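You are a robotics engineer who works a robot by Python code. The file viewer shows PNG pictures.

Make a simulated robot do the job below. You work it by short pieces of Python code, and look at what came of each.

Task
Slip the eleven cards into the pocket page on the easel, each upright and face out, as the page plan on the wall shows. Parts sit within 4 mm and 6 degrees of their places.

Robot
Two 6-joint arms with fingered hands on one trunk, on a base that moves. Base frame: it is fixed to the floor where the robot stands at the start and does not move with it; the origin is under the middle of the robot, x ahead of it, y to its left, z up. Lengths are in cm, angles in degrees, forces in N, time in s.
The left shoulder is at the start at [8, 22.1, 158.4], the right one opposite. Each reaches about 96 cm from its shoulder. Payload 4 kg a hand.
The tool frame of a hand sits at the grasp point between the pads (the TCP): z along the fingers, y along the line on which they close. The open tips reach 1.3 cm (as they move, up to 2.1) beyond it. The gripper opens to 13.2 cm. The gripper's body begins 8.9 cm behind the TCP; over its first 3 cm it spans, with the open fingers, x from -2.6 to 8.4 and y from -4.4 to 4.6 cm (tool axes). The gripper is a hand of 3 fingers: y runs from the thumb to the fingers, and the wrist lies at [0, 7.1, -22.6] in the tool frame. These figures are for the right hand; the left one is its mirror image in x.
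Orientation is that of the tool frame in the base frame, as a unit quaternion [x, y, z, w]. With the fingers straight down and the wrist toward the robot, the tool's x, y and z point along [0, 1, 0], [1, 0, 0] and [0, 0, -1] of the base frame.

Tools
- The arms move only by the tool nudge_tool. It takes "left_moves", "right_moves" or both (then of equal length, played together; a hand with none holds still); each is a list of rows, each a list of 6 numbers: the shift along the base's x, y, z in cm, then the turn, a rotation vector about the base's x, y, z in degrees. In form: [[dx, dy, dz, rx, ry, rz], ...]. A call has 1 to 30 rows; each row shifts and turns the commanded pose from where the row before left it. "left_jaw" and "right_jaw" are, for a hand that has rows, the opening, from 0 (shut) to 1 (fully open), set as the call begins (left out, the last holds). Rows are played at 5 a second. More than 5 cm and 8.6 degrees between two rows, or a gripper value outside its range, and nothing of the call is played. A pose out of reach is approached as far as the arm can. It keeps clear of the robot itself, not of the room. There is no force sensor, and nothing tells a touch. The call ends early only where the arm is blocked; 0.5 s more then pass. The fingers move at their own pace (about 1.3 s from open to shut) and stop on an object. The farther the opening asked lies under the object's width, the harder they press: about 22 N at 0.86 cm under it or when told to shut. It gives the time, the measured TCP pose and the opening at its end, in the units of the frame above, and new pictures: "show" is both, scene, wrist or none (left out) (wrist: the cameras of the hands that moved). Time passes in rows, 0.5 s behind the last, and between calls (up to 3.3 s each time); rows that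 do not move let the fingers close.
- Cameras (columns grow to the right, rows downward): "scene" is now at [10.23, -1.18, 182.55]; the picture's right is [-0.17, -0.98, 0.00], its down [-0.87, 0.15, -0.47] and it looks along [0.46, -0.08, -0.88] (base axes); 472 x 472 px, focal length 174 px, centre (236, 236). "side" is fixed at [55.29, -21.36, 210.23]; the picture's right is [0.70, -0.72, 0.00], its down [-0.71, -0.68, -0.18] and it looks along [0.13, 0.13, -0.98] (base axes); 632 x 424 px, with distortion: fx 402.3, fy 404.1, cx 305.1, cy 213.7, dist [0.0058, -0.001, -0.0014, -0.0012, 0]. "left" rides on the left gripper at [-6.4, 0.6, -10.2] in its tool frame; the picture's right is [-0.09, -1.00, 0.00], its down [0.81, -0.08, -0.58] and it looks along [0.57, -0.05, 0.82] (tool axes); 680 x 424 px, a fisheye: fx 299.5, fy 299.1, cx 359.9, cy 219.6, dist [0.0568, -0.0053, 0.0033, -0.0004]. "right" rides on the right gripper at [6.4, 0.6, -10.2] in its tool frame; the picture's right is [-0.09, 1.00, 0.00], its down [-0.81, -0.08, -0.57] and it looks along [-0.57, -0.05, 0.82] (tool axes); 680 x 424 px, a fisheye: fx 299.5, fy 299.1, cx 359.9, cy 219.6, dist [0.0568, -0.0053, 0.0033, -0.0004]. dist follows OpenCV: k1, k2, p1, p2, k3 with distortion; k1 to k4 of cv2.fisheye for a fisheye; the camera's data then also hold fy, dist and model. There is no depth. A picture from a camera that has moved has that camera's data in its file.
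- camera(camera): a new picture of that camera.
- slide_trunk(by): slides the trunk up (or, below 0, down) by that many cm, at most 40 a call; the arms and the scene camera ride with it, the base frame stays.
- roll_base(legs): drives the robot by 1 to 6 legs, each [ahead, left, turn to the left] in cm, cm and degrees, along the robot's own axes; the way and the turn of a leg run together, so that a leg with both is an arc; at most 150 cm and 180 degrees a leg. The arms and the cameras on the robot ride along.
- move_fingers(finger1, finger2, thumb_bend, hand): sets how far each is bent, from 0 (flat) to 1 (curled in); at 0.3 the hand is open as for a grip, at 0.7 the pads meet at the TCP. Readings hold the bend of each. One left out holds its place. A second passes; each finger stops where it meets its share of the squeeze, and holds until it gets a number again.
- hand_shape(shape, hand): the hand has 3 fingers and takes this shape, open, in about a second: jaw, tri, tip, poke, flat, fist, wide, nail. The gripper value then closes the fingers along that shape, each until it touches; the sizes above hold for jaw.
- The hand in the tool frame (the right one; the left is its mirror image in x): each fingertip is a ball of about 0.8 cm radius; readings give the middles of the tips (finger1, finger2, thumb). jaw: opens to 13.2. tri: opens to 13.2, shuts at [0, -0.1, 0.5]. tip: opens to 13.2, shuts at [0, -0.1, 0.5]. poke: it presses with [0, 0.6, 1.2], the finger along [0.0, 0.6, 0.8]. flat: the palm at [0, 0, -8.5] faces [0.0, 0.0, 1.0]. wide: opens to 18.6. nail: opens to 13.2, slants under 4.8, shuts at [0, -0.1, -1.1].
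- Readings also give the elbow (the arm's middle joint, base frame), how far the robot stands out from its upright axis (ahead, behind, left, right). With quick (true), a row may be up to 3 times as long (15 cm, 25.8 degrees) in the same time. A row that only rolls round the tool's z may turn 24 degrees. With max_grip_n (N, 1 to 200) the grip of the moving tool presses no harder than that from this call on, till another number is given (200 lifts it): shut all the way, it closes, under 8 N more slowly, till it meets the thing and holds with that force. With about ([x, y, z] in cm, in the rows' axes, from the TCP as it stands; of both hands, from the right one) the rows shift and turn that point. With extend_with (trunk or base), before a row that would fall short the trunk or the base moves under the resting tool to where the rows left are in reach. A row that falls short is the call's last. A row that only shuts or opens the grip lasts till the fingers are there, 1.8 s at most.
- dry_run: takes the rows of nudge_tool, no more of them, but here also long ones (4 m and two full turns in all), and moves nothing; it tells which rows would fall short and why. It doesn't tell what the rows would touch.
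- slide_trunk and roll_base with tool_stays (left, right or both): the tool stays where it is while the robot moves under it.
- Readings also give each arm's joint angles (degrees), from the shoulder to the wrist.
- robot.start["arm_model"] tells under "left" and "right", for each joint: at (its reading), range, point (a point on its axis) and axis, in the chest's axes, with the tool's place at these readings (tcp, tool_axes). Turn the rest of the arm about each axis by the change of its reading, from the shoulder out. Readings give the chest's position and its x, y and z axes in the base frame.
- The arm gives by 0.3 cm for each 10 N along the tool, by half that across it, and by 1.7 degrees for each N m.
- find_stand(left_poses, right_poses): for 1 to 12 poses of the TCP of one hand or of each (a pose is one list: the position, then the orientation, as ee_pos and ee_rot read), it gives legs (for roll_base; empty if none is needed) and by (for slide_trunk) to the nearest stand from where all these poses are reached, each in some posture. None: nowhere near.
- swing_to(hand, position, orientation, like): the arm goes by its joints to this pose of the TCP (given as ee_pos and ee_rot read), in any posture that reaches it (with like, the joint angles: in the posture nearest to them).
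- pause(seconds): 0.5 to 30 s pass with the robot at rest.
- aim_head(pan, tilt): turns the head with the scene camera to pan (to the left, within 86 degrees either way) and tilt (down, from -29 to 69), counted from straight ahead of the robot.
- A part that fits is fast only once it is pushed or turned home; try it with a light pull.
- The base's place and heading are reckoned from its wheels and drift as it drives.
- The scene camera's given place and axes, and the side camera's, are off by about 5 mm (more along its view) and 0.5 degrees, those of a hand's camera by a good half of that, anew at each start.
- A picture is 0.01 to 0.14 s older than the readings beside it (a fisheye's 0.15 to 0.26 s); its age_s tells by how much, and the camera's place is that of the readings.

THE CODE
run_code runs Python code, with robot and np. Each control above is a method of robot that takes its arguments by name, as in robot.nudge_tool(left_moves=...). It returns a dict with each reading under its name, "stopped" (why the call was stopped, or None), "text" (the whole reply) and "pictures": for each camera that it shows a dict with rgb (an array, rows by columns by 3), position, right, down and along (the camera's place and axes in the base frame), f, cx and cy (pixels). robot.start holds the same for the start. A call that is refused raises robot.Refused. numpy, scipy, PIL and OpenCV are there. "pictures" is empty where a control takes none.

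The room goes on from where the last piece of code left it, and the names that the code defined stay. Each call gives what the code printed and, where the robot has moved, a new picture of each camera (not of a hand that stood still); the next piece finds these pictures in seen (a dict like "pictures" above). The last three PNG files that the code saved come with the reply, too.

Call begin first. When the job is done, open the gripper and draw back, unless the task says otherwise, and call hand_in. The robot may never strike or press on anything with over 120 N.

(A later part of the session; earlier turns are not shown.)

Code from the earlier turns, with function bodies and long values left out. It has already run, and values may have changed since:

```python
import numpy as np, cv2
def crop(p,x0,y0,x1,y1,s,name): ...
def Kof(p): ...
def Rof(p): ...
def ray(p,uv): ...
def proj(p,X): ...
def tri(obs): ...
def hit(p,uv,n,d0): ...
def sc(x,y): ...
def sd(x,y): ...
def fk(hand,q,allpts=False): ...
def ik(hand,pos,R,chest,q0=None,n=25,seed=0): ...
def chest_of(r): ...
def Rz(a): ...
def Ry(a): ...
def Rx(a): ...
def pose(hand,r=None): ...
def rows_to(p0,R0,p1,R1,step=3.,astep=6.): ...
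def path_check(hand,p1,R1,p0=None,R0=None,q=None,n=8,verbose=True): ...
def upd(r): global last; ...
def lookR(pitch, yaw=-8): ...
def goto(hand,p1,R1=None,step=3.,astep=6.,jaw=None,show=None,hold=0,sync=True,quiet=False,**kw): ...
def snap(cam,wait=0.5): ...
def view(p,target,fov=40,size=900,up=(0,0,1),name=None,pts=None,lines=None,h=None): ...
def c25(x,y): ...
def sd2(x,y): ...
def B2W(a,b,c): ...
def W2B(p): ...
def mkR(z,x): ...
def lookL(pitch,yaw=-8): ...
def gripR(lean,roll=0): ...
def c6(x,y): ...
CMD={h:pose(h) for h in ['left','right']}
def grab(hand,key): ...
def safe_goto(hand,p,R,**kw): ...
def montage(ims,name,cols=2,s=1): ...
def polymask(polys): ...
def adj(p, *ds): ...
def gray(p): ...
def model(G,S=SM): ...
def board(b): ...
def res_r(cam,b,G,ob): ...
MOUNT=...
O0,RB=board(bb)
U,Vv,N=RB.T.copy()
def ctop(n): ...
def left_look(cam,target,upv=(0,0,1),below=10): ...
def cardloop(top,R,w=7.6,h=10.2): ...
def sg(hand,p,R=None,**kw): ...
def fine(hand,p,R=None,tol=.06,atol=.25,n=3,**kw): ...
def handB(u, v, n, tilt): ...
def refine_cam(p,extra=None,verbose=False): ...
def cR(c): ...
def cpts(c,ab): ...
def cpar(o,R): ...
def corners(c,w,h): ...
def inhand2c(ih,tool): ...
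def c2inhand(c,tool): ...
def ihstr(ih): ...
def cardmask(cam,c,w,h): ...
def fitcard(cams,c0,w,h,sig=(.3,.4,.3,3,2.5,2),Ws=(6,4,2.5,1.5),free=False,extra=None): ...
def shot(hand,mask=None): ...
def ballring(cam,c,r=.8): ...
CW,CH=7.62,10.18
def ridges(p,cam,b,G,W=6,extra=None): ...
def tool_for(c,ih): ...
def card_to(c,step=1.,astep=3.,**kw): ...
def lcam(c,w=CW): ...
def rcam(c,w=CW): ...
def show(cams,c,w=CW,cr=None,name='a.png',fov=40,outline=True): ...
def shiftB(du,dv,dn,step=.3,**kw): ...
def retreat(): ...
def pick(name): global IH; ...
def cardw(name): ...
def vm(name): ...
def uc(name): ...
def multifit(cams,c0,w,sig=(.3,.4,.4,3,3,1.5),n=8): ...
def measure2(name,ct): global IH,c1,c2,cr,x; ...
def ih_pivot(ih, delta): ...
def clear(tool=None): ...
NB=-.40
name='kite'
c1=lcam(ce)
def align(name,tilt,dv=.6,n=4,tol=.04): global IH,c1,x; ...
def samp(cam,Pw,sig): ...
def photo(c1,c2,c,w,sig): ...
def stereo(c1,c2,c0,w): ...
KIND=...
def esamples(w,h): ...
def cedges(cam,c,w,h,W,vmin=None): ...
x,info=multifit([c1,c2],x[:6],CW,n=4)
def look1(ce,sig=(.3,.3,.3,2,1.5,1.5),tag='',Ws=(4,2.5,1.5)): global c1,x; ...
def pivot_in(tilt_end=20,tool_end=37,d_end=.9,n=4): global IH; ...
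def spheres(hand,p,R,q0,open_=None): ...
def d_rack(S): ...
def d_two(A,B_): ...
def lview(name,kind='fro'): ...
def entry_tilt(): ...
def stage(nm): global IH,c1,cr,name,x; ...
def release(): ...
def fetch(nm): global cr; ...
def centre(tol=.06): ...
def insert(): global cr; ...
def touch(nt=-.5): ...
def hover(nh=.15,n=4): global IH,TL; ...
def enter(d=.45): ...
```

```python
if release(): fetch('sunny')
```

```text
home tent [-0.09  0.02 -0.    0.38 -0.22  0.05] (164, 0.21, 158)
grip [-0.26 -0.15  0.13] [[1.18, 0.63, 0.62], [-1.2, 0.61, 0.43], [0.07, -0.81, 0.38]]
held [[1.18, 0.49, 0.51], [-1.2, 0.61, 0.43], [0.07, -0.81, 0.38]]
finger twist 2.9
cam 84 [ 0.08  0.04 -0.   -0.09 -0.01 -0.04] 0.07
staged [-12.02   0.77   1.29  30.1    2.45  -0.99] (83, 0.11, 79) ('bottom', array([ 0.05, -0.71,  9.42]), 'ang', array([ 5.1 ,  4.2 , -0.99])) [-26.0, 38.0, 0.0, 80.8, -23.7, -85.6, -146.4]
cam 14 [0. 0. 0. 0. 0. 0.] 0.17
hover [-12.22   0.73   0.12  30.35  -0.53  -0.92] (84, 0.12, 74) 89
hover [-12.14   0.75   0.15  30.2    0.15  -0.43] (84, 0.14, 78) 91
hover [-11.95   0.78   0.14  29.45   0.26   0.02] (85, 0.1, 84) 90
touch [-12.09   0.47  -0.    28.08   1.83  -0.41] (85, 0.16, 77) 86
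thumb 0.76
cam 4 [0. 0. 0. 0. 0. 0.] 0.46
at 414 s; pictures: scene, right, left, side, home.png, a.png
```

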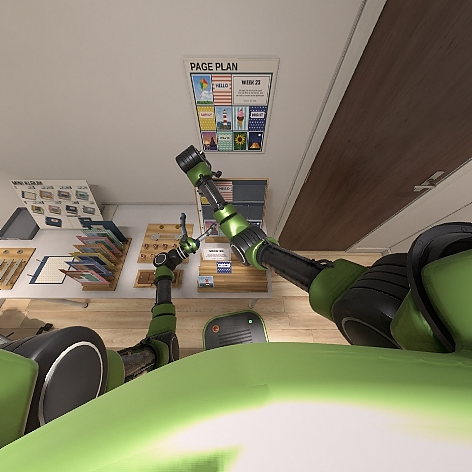

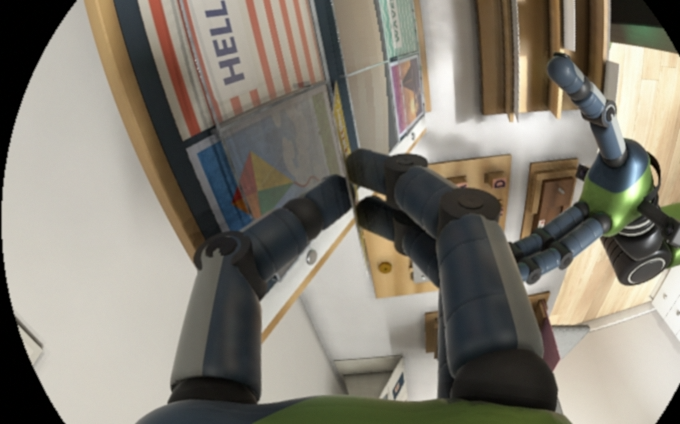

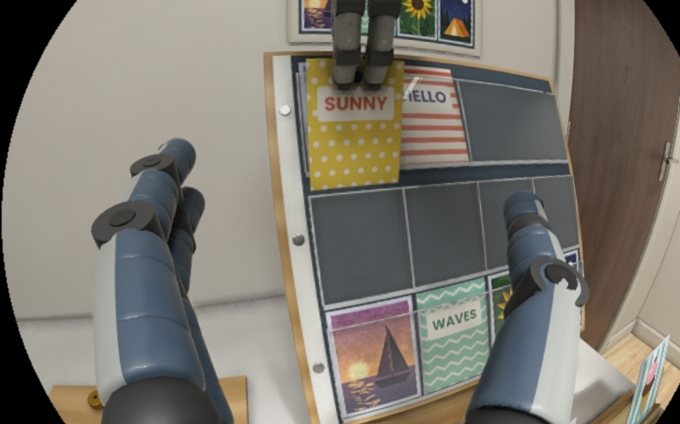

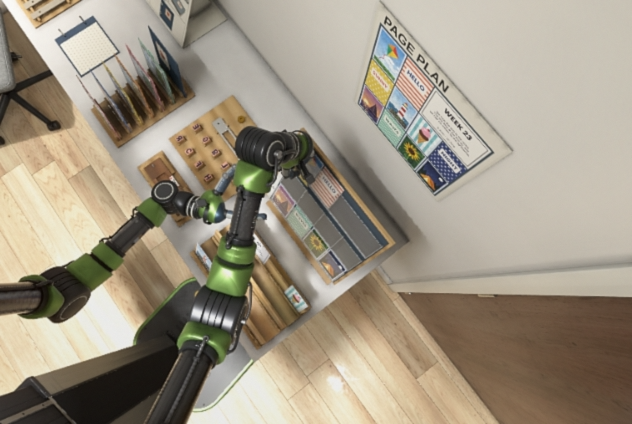

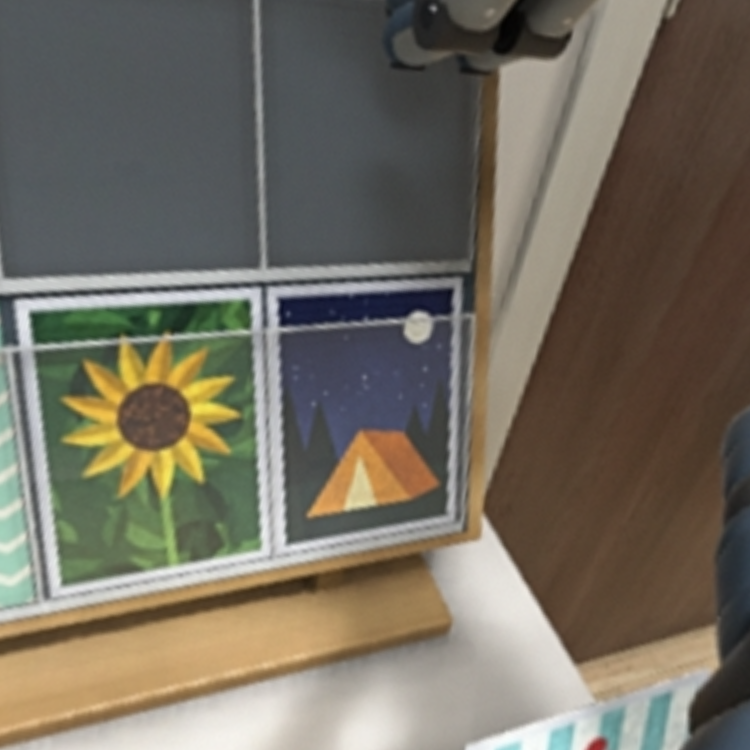

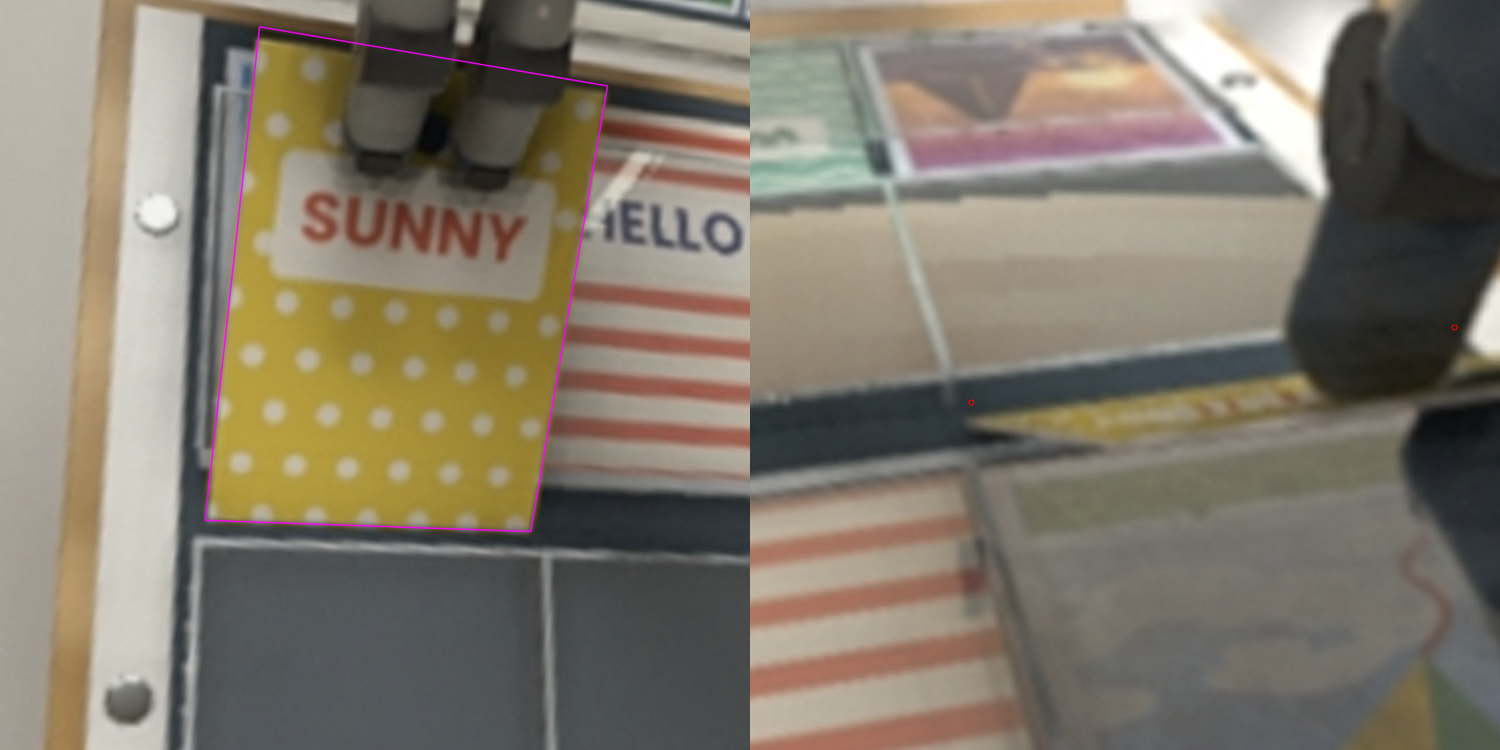

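```python
def look1(ce,sig=(.3,.3,.3,2,1.5,1.5),tag='',Ws=(4,2.5,1.5)):
    global c1,x
    w=cardw(name); p=shot('left'); ce=np.array(ce[:6],float); c1=refine_cam(p,cardmask(adj(p,MOUNT['left']),ce,w,CH))
    best=None
    for d,W_ in (([0,0,0,0,0,0],Ws),([0,-.15,0,-1,0,0],(2.5,2,1.5)),([0,.15,0,1,0,0],(2.5,2,1.5)),([0,-.3,0,0,0,0],Ws)):
        xx,info=fitcard([c1],ce+d,w,CH,sig=sig,Ws=W_); s=info[2]-2*np.sum(((xx[:6]-ce)/sig)**2)-20*info[1]
        if best is None or s>best[0]: best=(s,xx,info)
    _,x,info=best; print(tag,x[:6],info,c1['nob']); return x
ce=np.array([-12.05,.45,NB,28.5,0,0]); look1(ce,sig=(.3,.3,.15,2,1.5,1.5),tag='again')
cr=rcam(x); show([c1],x,cr=cr,fov=38)
```

```text
again [-11.98   0.56  -0.44  29.01   0.08   0.07] (82, 0.12, 76) 84
cam 4 [0. 0. 0. 0. 0. 0.] 0.29
at 415 s; pictures: scene, side, a.png
```

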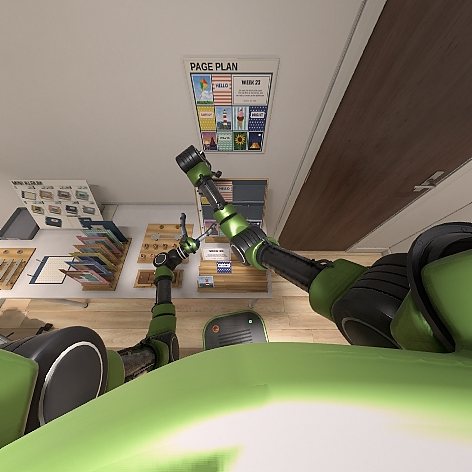

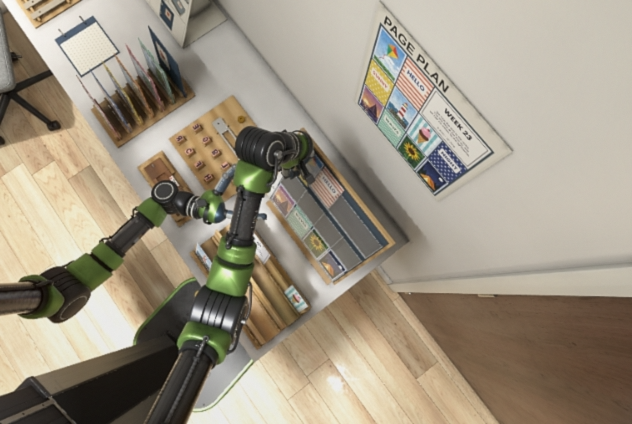

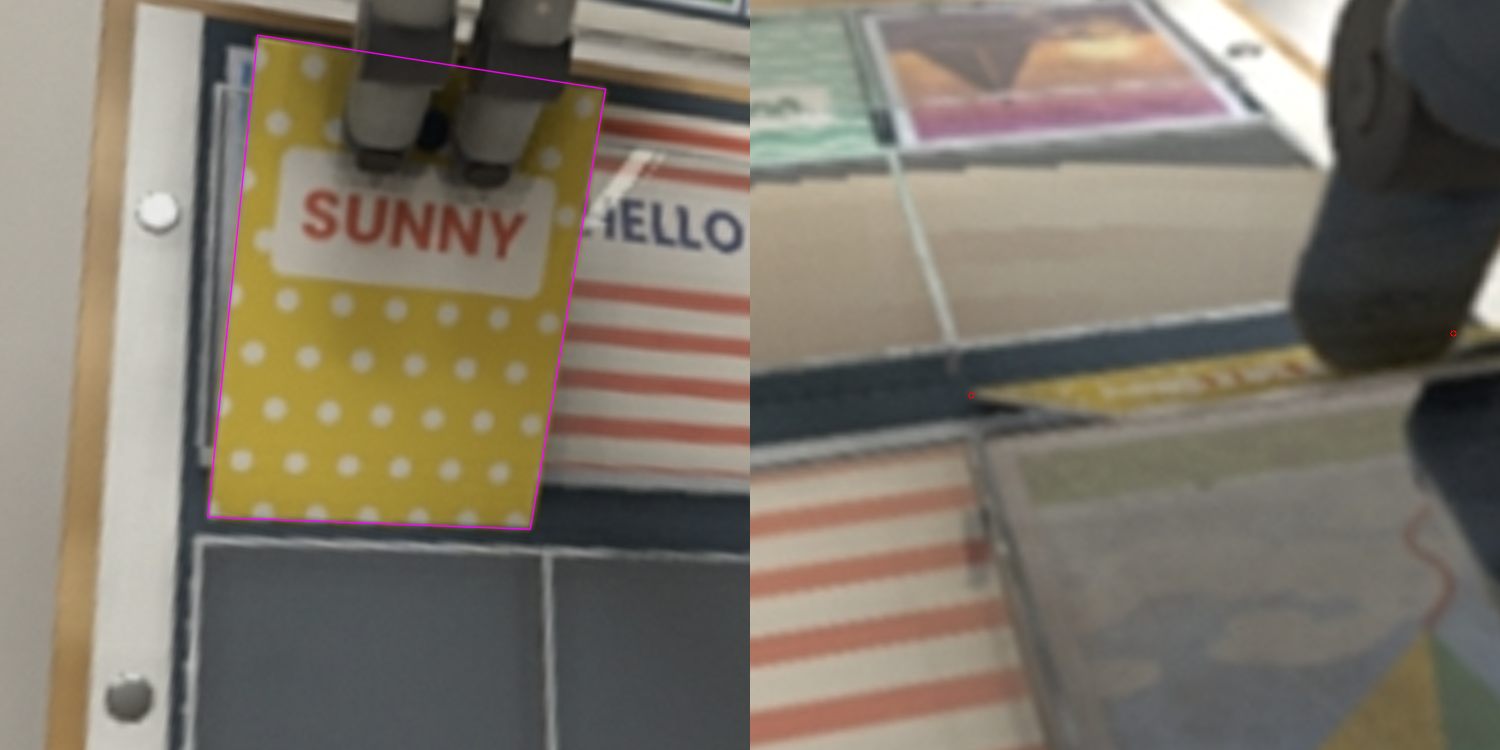

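```python
print(insert())
```

```text
in [-12.07  -0.44  -0.41  29.35   0.07   0.11] (85, 0.13, 79) 85
delta 22.5 thumb [[14.07, 1.36], [12.95, 0.84], [11.88, 1.83], [9.43, 1.84], [17.42, 4.84]]
piv [-11.92  -0.86  -0.44  20.76   0.29   0.9 ] (84, 0.12, 82) 84
True
at 421 s; pictures: scene, right, side, a.png
```

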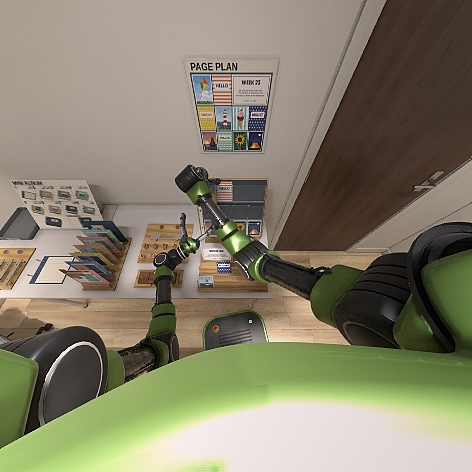

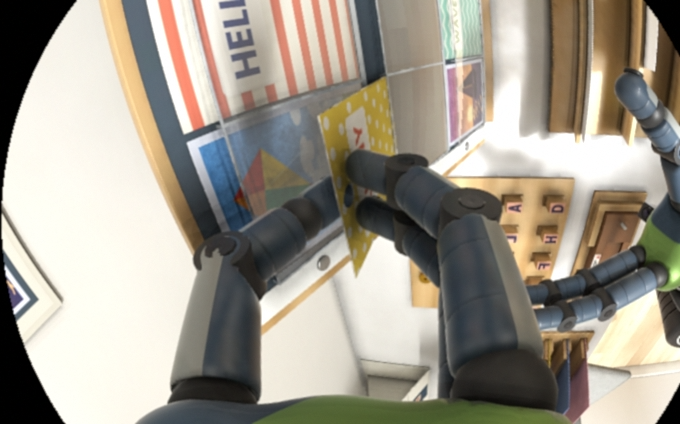

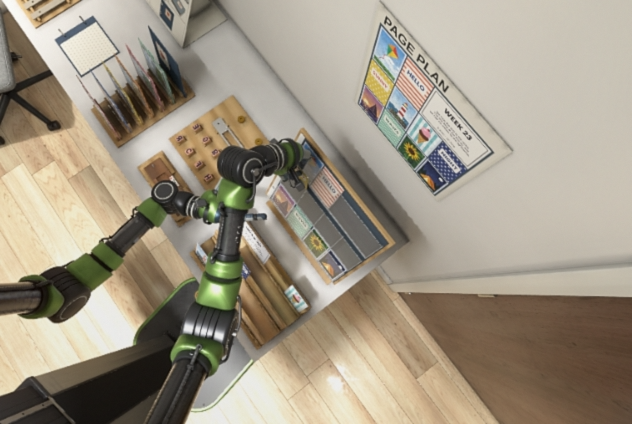

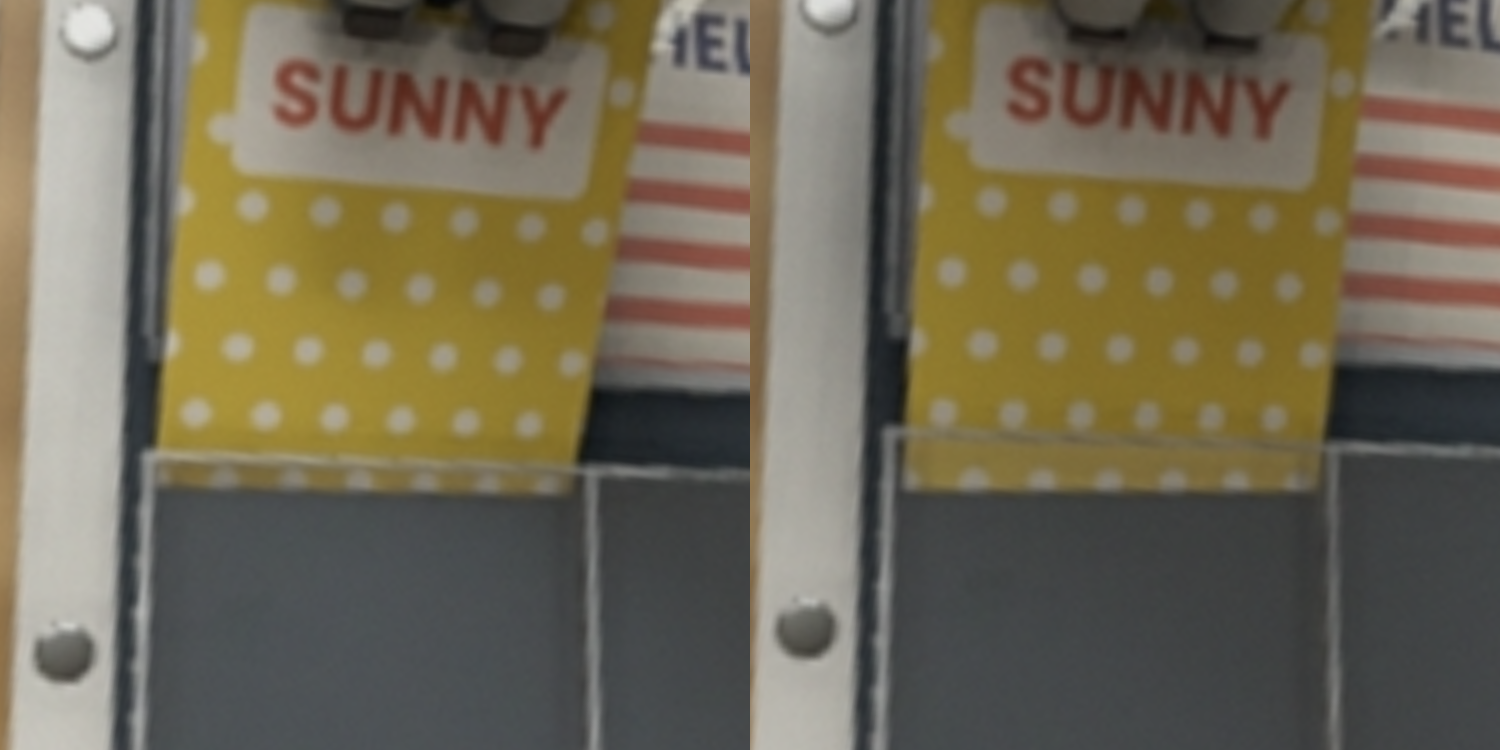

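```python
if release(): fetch('light')
```

```text
home sunny [-0.13 -0.03  0.09  0.54 -0.36 -0.18] (86, 0.21, 76)
grip [ 0.04 -0.08  0.07] [[1.24, 0.67, 0.48], [-1.19, 0.68, 0.53], [-0.07, -0.67, 0.46]]
held [[1.24, 0.67, 0.48], [-1.19, 0.68, 0.53], [-0.07, -0.67, 0.46]]
finger twist 0.2
cam 62 [-0.01  0.01  0.02 -0.04 -0.04  0.05] 0.06
staged [-4.28  0.65  1.61 29.02 -1.32  0.89] (140, 0.12, 138) ('bottom', array([-0.22, -0.37,  9.39]), 'ang', array([ 4.02, -1.17,  0.89])) [-19.4, 31.9, 0.0, 91.9, -19.1, -87.7, -154.8]
cam 10 [0. 0. 0. 0. 0. 0.] 1.53
hover [-3.93  0.8   0.25 30.42 -0.49  0.09] (139, 0.1, 137) 70
hover [-3.96  0.77  0.1  30.37 -0.08 -0.4 ] (138, 0.09, 136) 70
touch [-3.98  0.62 -0.41 30.69 -0.11  0.1 ] (145, 0.1, 141) 66
thumb 0.73
cam 7 [0. 0. 0. 0. 0. 0.] 0.24
at 456 s; pictures: scene, right, left, side, home.png, a.png
```

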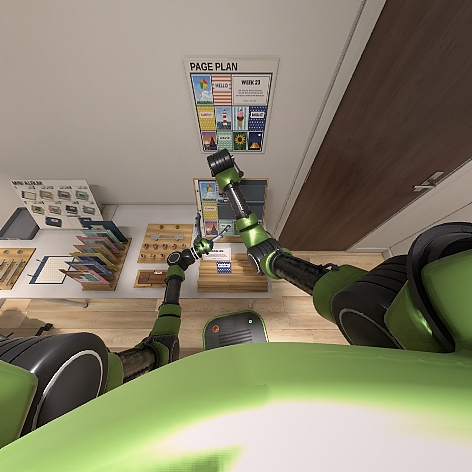

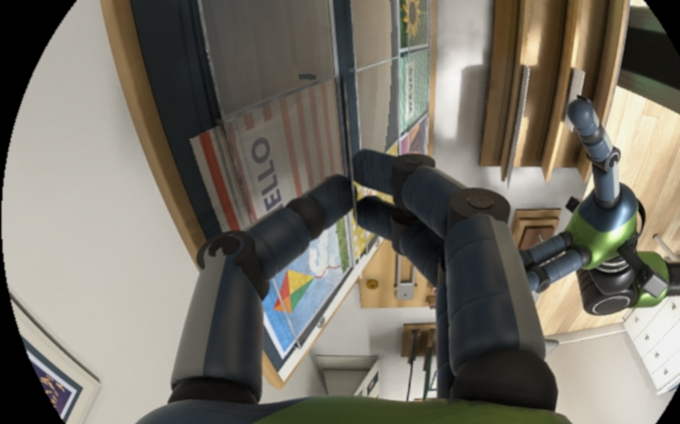

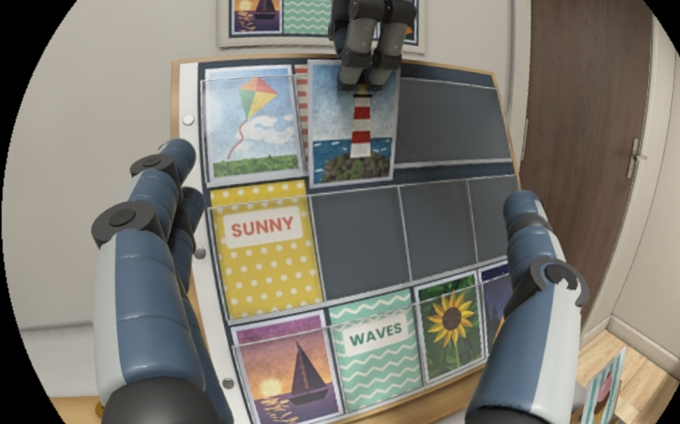

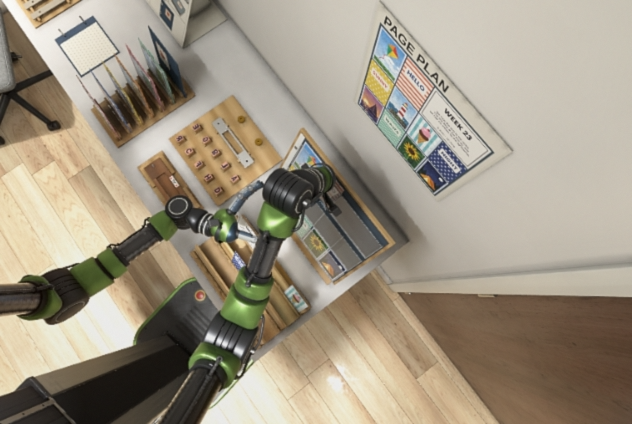

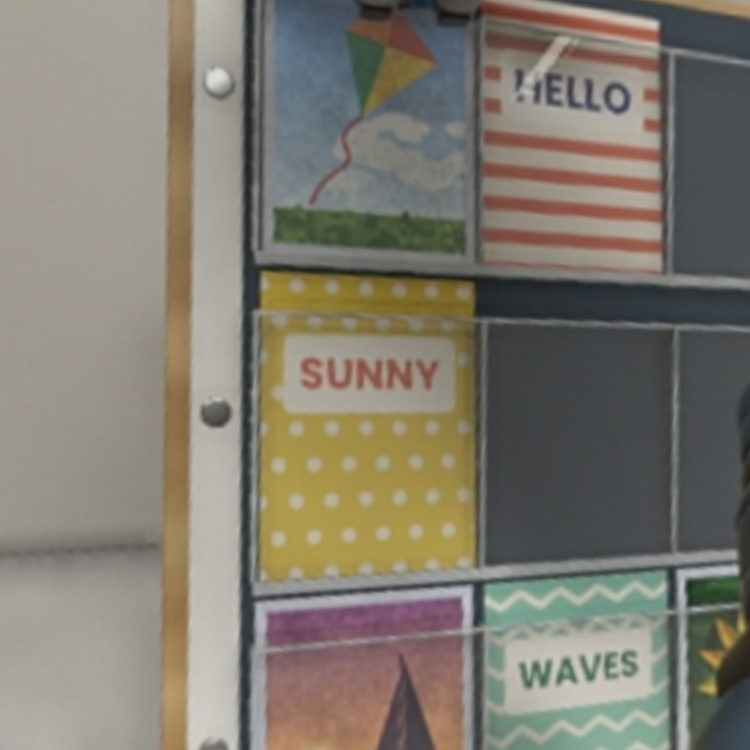

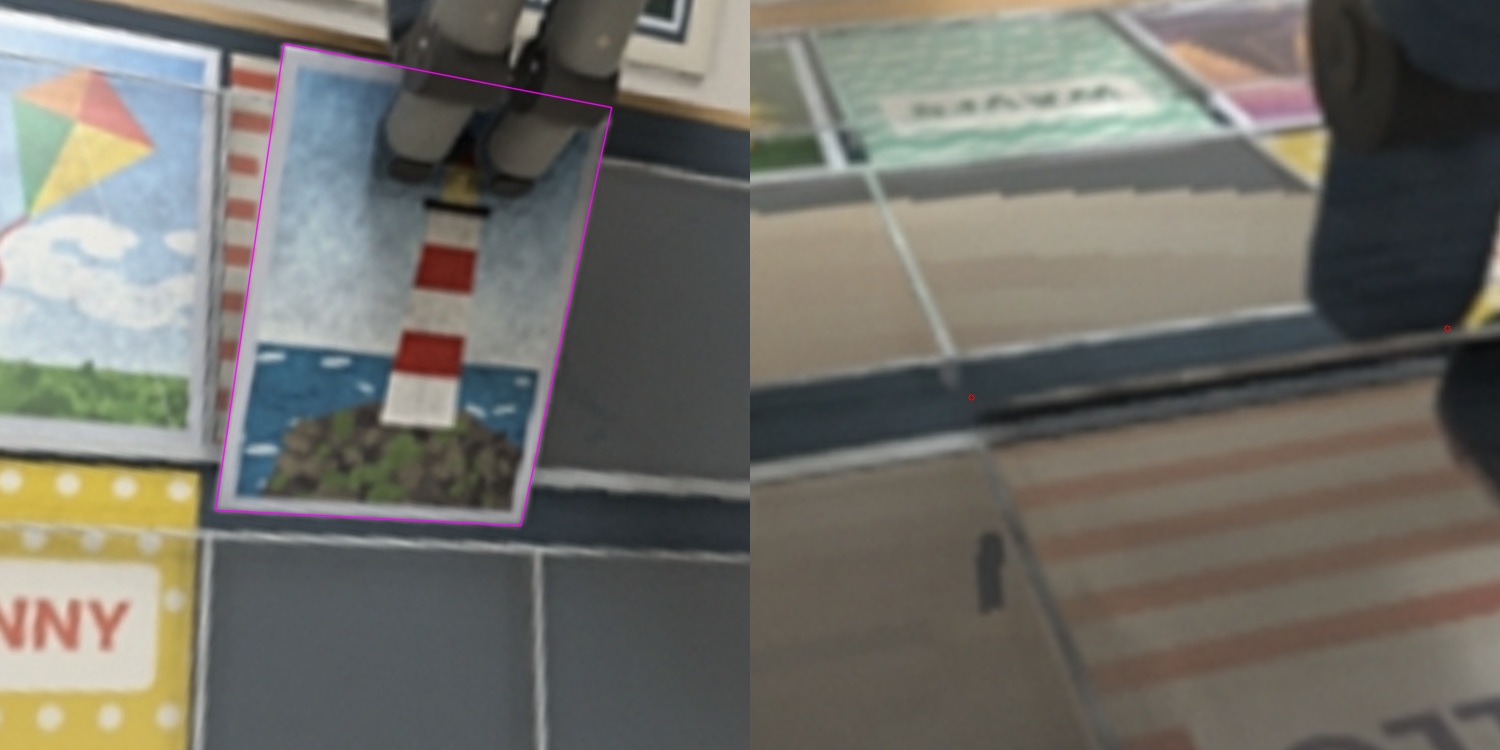

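```python
print(insert())
```

```text
in [-4.17 -0.45 -0.37 30.86 -0.96 -0.96] (141, 0.17, 122) 64
False
at 459 s; pictures: scene, right, side, a.png
```

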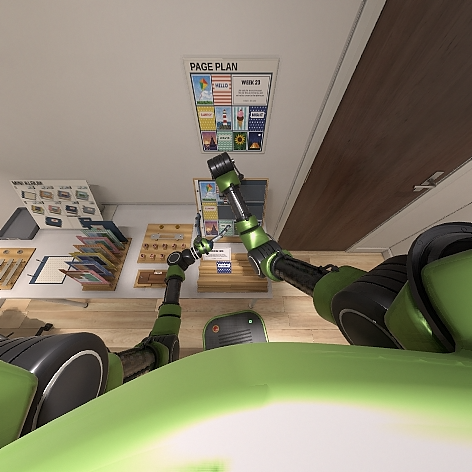

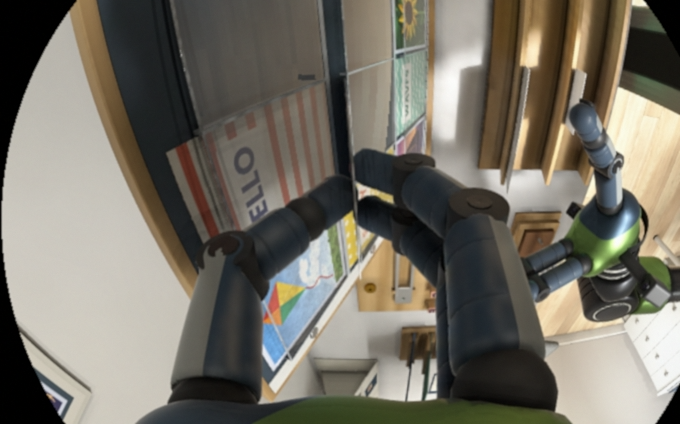

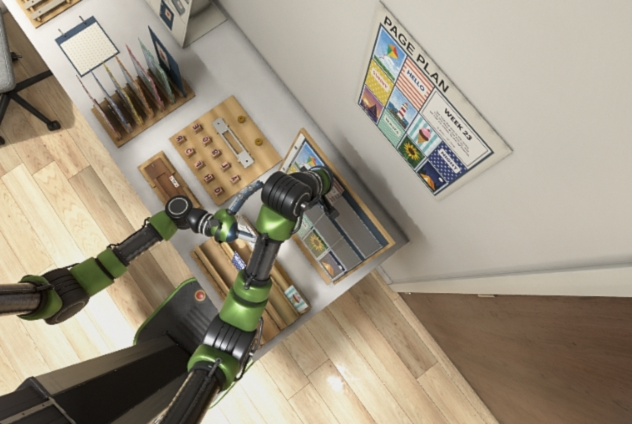

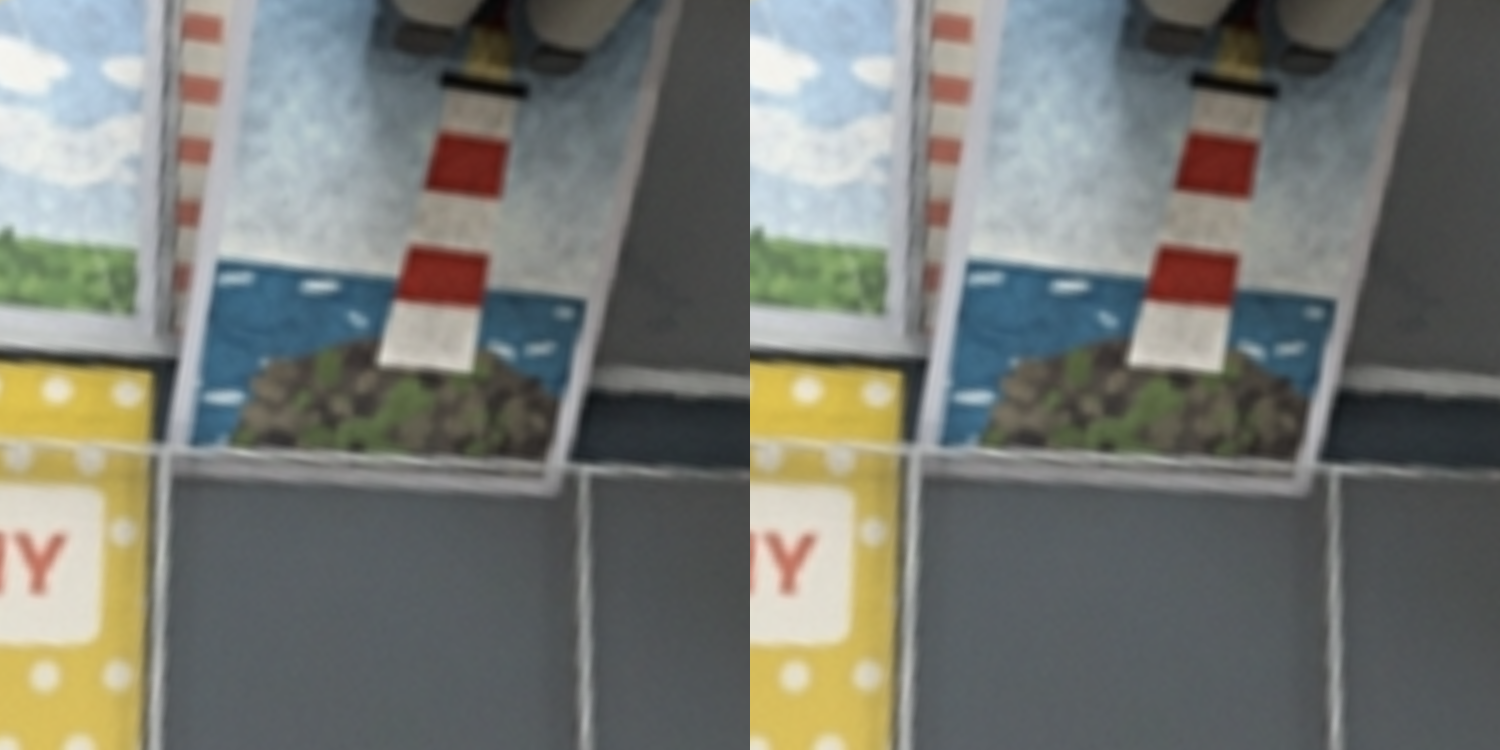

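```python
shiftB(.1,0,0); x[0]+=.1
ce=pivot_in(21,39,.85); look1(ce,tag='piv',sig=(.2,.3,.1,2,1.,2))
view(c1,B2W(x[0],x[1]+2,0),fov=30,size=750,up=Vv,name='a.png');
```

```text
delta 22.2 thumb [[14.09, 1.05], [12.97, 0.53], [11.9, 1.53], [9.45, 1.54], [17.44, 4.53]]
piv [-4.17 -0.82 -0.37 21.76  0.04  0.22] (145, 0.13, 138) 63
at 462 s; pictures: scene, right, side, a.png
```

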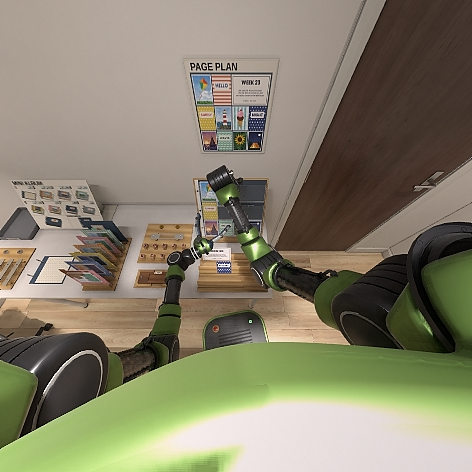

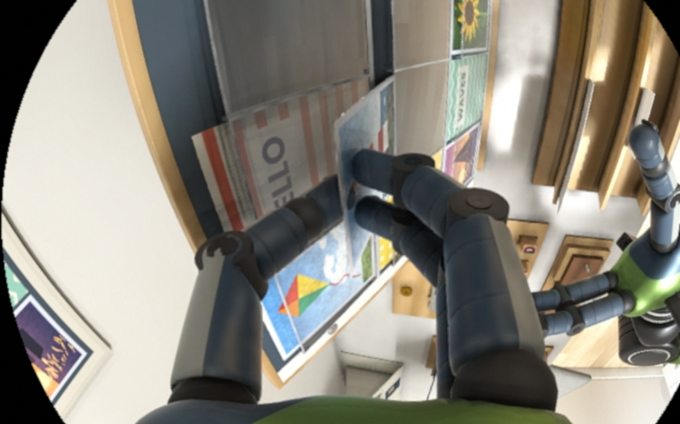

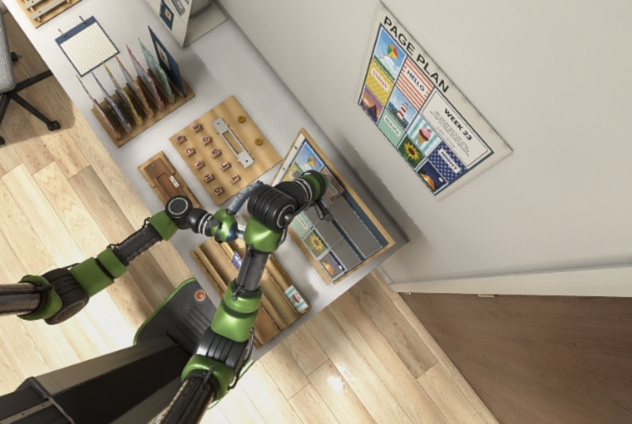

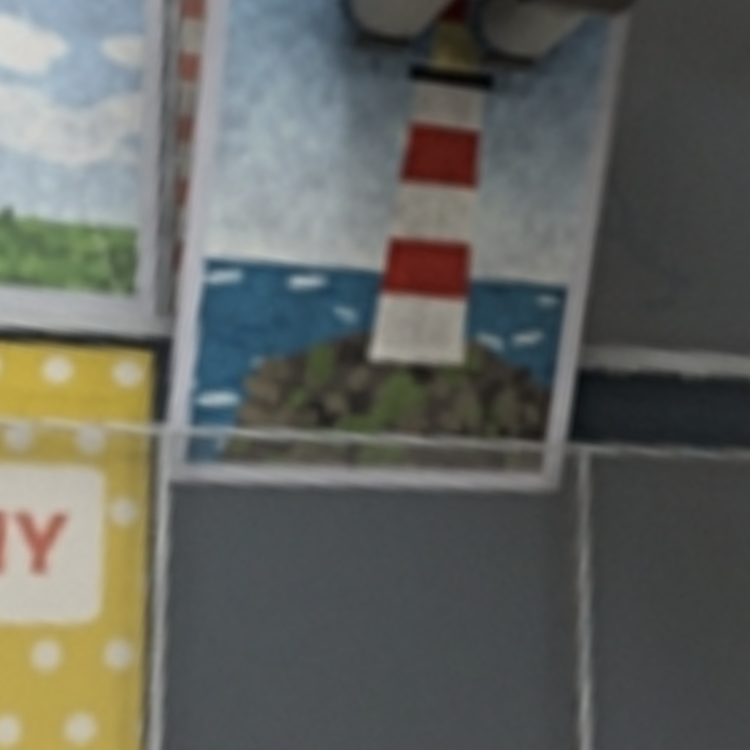

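```python
if release(): fetch('ice')
```

```text
home light [ 0.07  0.01 -0.03  0.02  0.07 -0.06] (140, 0.21, 135)
grip [ 0.04 -0.08 -0.07] [[1.23, 0.58, 0.55], [-1.2, 0.68, 0.48], [-0.03, -0.84, 0.33]]
held [[1.23, 0.58, 0.55], [-1.2, 0.68, 0.48], [-0.03, -0.84, 0.33]]
finger twist 2.4
cam 38 [ 0.07 -0.01 -0.09  0.02  0.16 -0.03] 0.09
staged [ 4.02  0.76  2.02 28.55  0.3  -0.15] (108, 0.2, 96) ('bottom', array([ 0.08, -0.04,  9.11]), 'ang', array([ 3.55,  1.76, -0.11])) [-11.2, 27.3, 0.0, 100.2, -14.8, -89.6, -161.8]
cam 14 [0. 0. 0. 0. 0. 0.] 1.76
hover [ 3.97  0.71  0.04 30.89 -1.97  0.36] (107, 0.13, 94) 41
hover [ 3.92  0.82 -0.07 33.61 -0.18 -0.04] (105, 0.15, 95) 39
touch [ 3.88  0.43 -0.36 29.05 -2.53 -0.62] (106, 0.14, 94) 38
thumb 0.98
cam 7 [0. 0. 0. 0. 0. 0.] 0.32
at 499 s; pictures: scene, right, left, side, home.png, a.png
```

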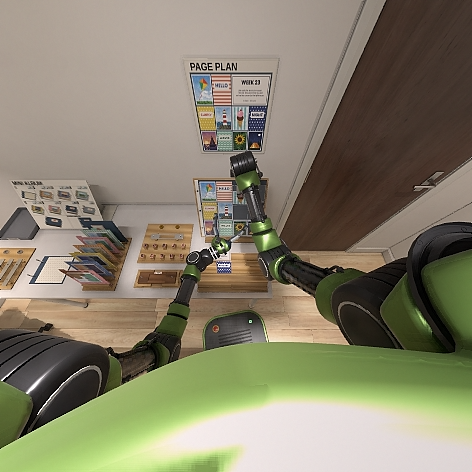

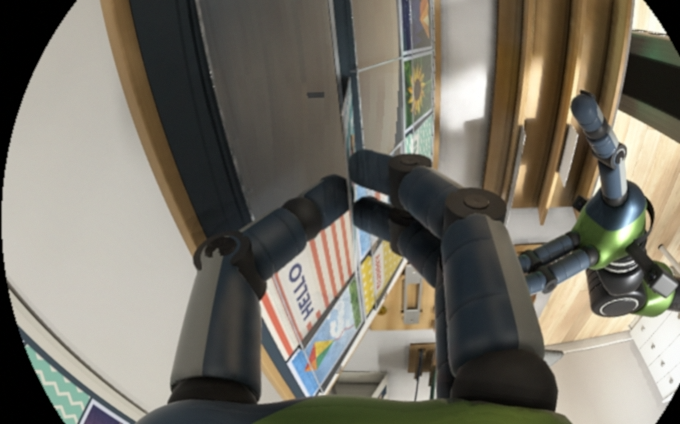

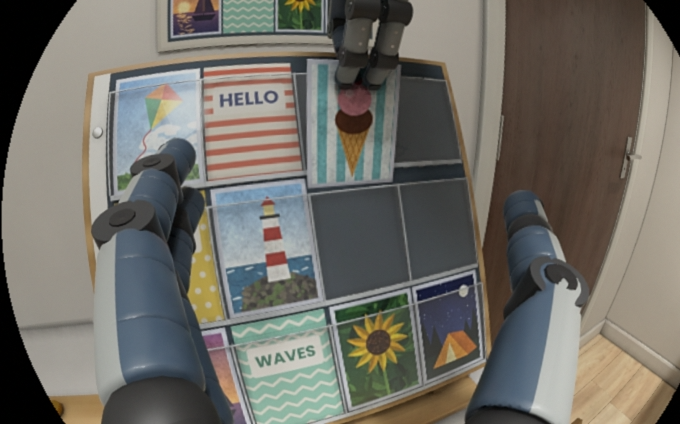

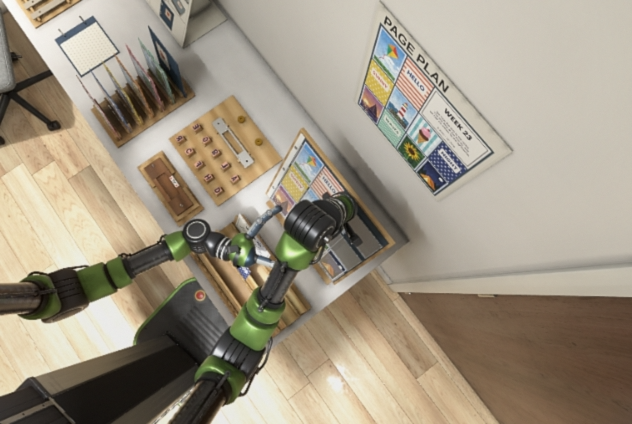

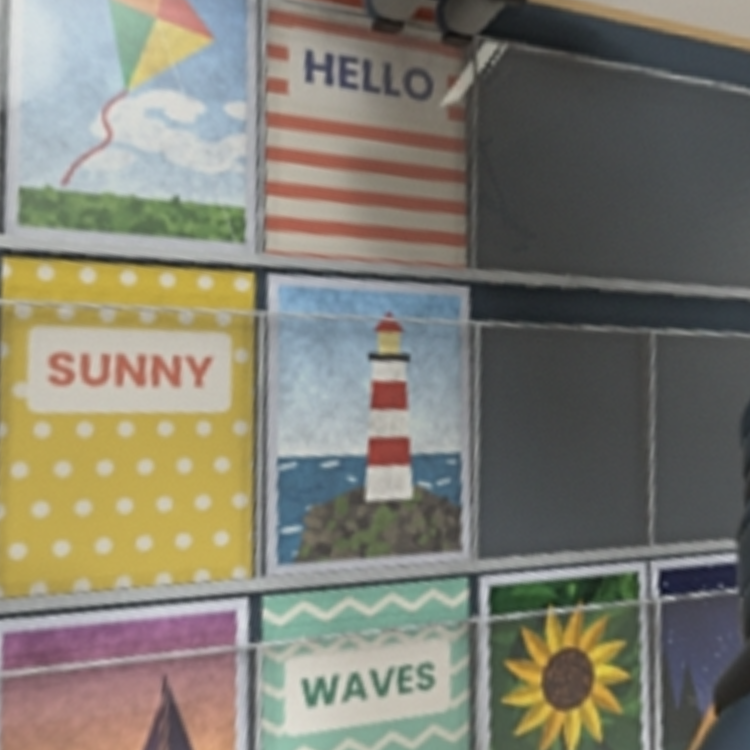

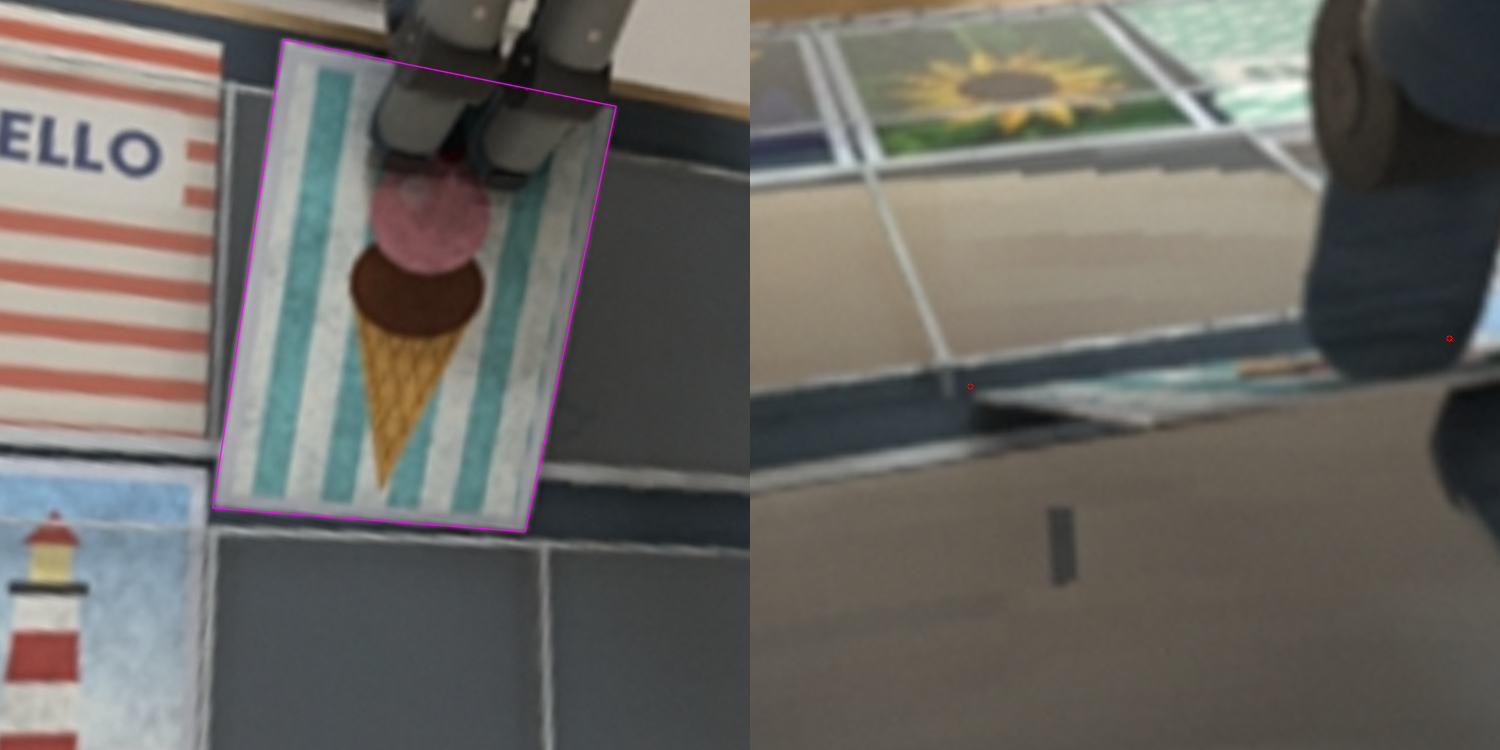

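```python
KIND['ice']='w'
ce=x[:6].copy(); ce[4]=0; look1(ce,sig=(.3,.3,.15,2,1.,1.5),tag='again')
print(insert())
```

```text
again [ 3.88  0.45 -0.39 29.18 -1.66 -0.76] (84, 0.08, 83) 34
centre [ 3.95  0.48 -0.42 29.07 -2.02 -0.91] (84, 0.09, 83) 34
in [ 4.07 -0.45 -0.4  29.12 -1.91 -0.9 ] (83, 0.08, 82) 30
delta 19.2 thumb [[13.91, 1.37], [12.79, 0.84], [11.72, 1.84], [9.27, 1.85], [17.26, 4.85]]
piv [ 4.13 -0.84 -0.44 22.5  -0.45  0.41] (81, 0.09, 80) 28
True
at 506 s; pictures: scene, right, side, a.png
```

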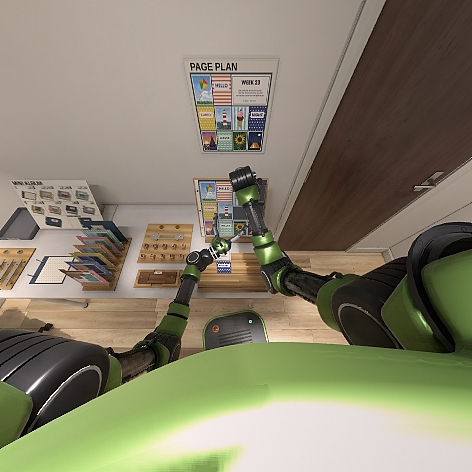

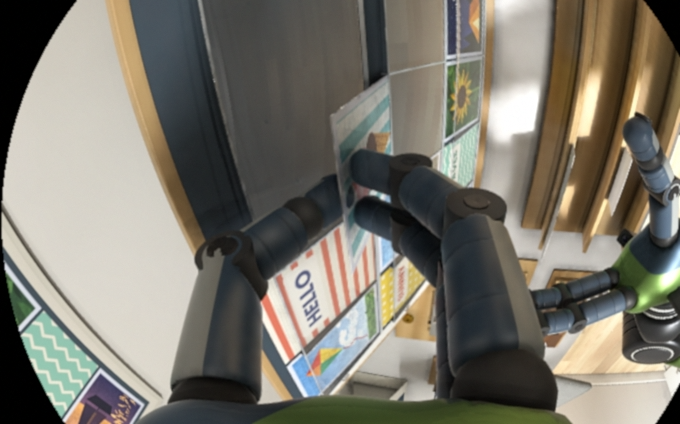

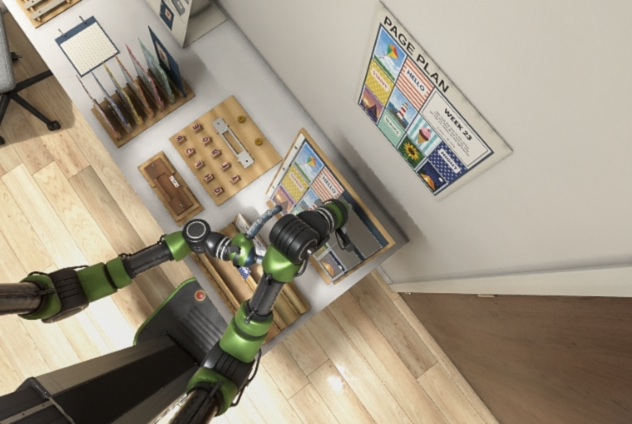

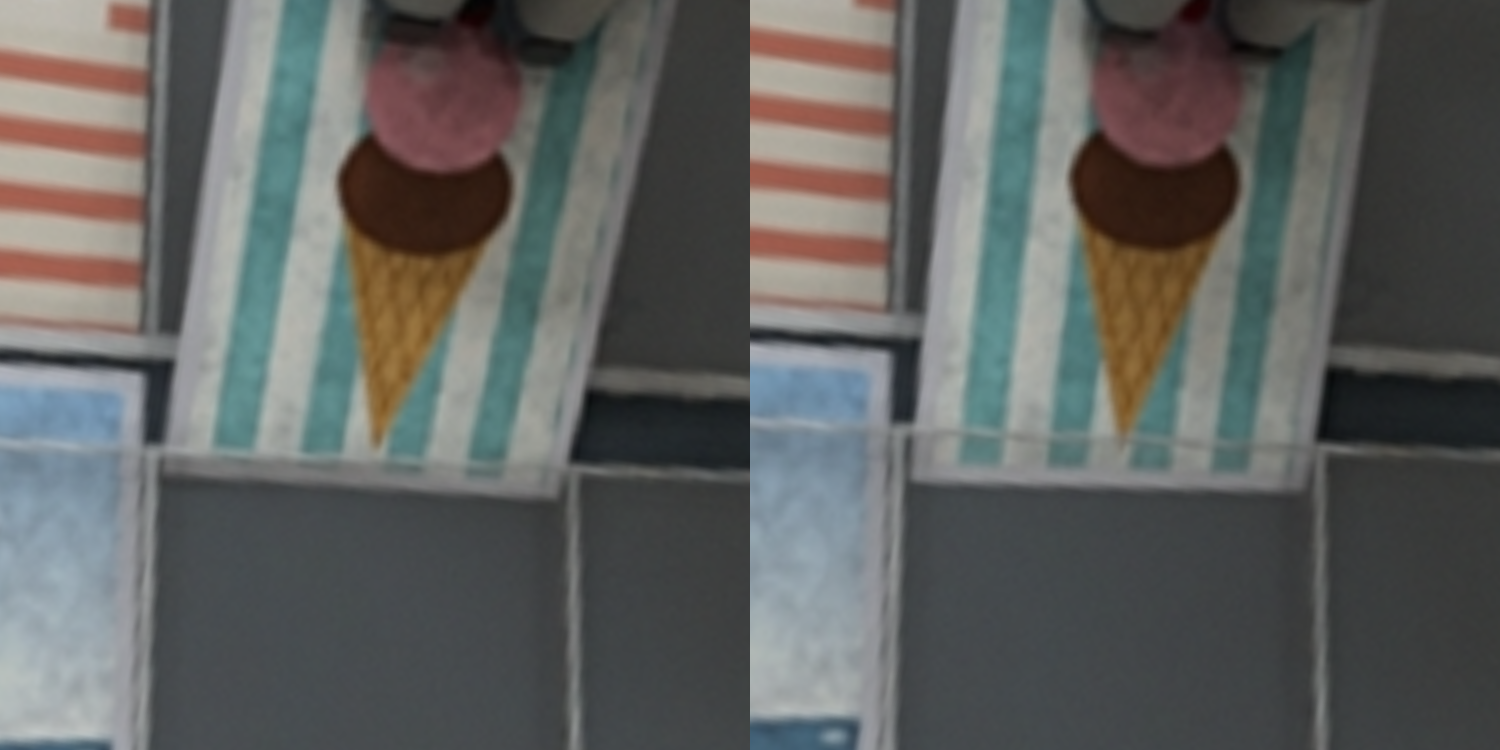

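```python
shiftB(0,0,-.18)
if release(): fetch('night')
```

```text
home ice [-0.25  0.08 -0.06 -0.42  0.08 -0.08] (86, 0.13, 79)
grip [-0.11 -0.01 -0.09] [[1.25, 0.46, 0.5], [-1.26, 0.53, 0.61], [-0.02, -0.78, 0.42]]
held [[1.26, 0.59, 0.51], [-1.26, 0.53, 0.61], [-0.09, -0.83, 0.38]]
finger twist -1.5
cam 28 [-0.   -0.05 -0.04  0.08 -0.01 -0.01] 0.08
staged [12.21  1.08  1.15 29.98  0.86  0.53] (82, 0.13, 69) ('bottom', array([ 0.25, -0.96,  9.19]), 'ang', array([ 4.98, -0.02,  0.53])) [-2.2, 24.3, 0.0, 105.4, -8.1, -90.0, -170.4]
cam 8 [0. 0. 0. 0. 0. 0.] 0.12
hover [11.97  0.79  0.29 29.23  0.19  0.1 ] (80, 0.16, 68) 22
hover [11.92  0.77  0.17 29.77 -1.24 -0.41] (81, 0.2, 67) 27
hover [12.1   0.78  0.17 29.5   0.08  0.  ] (82, 0.14, 69) 24
touch [11.95  0.64 -0.27 28.85  0.42 -0.17] (75, 0.2, 57) 28
thumb 0.6
cam 6 [0. 0. 0. 0. 0. 0.] 0.94
at 543 s; pictures: scene, right, left, side, home.png, a.png
```

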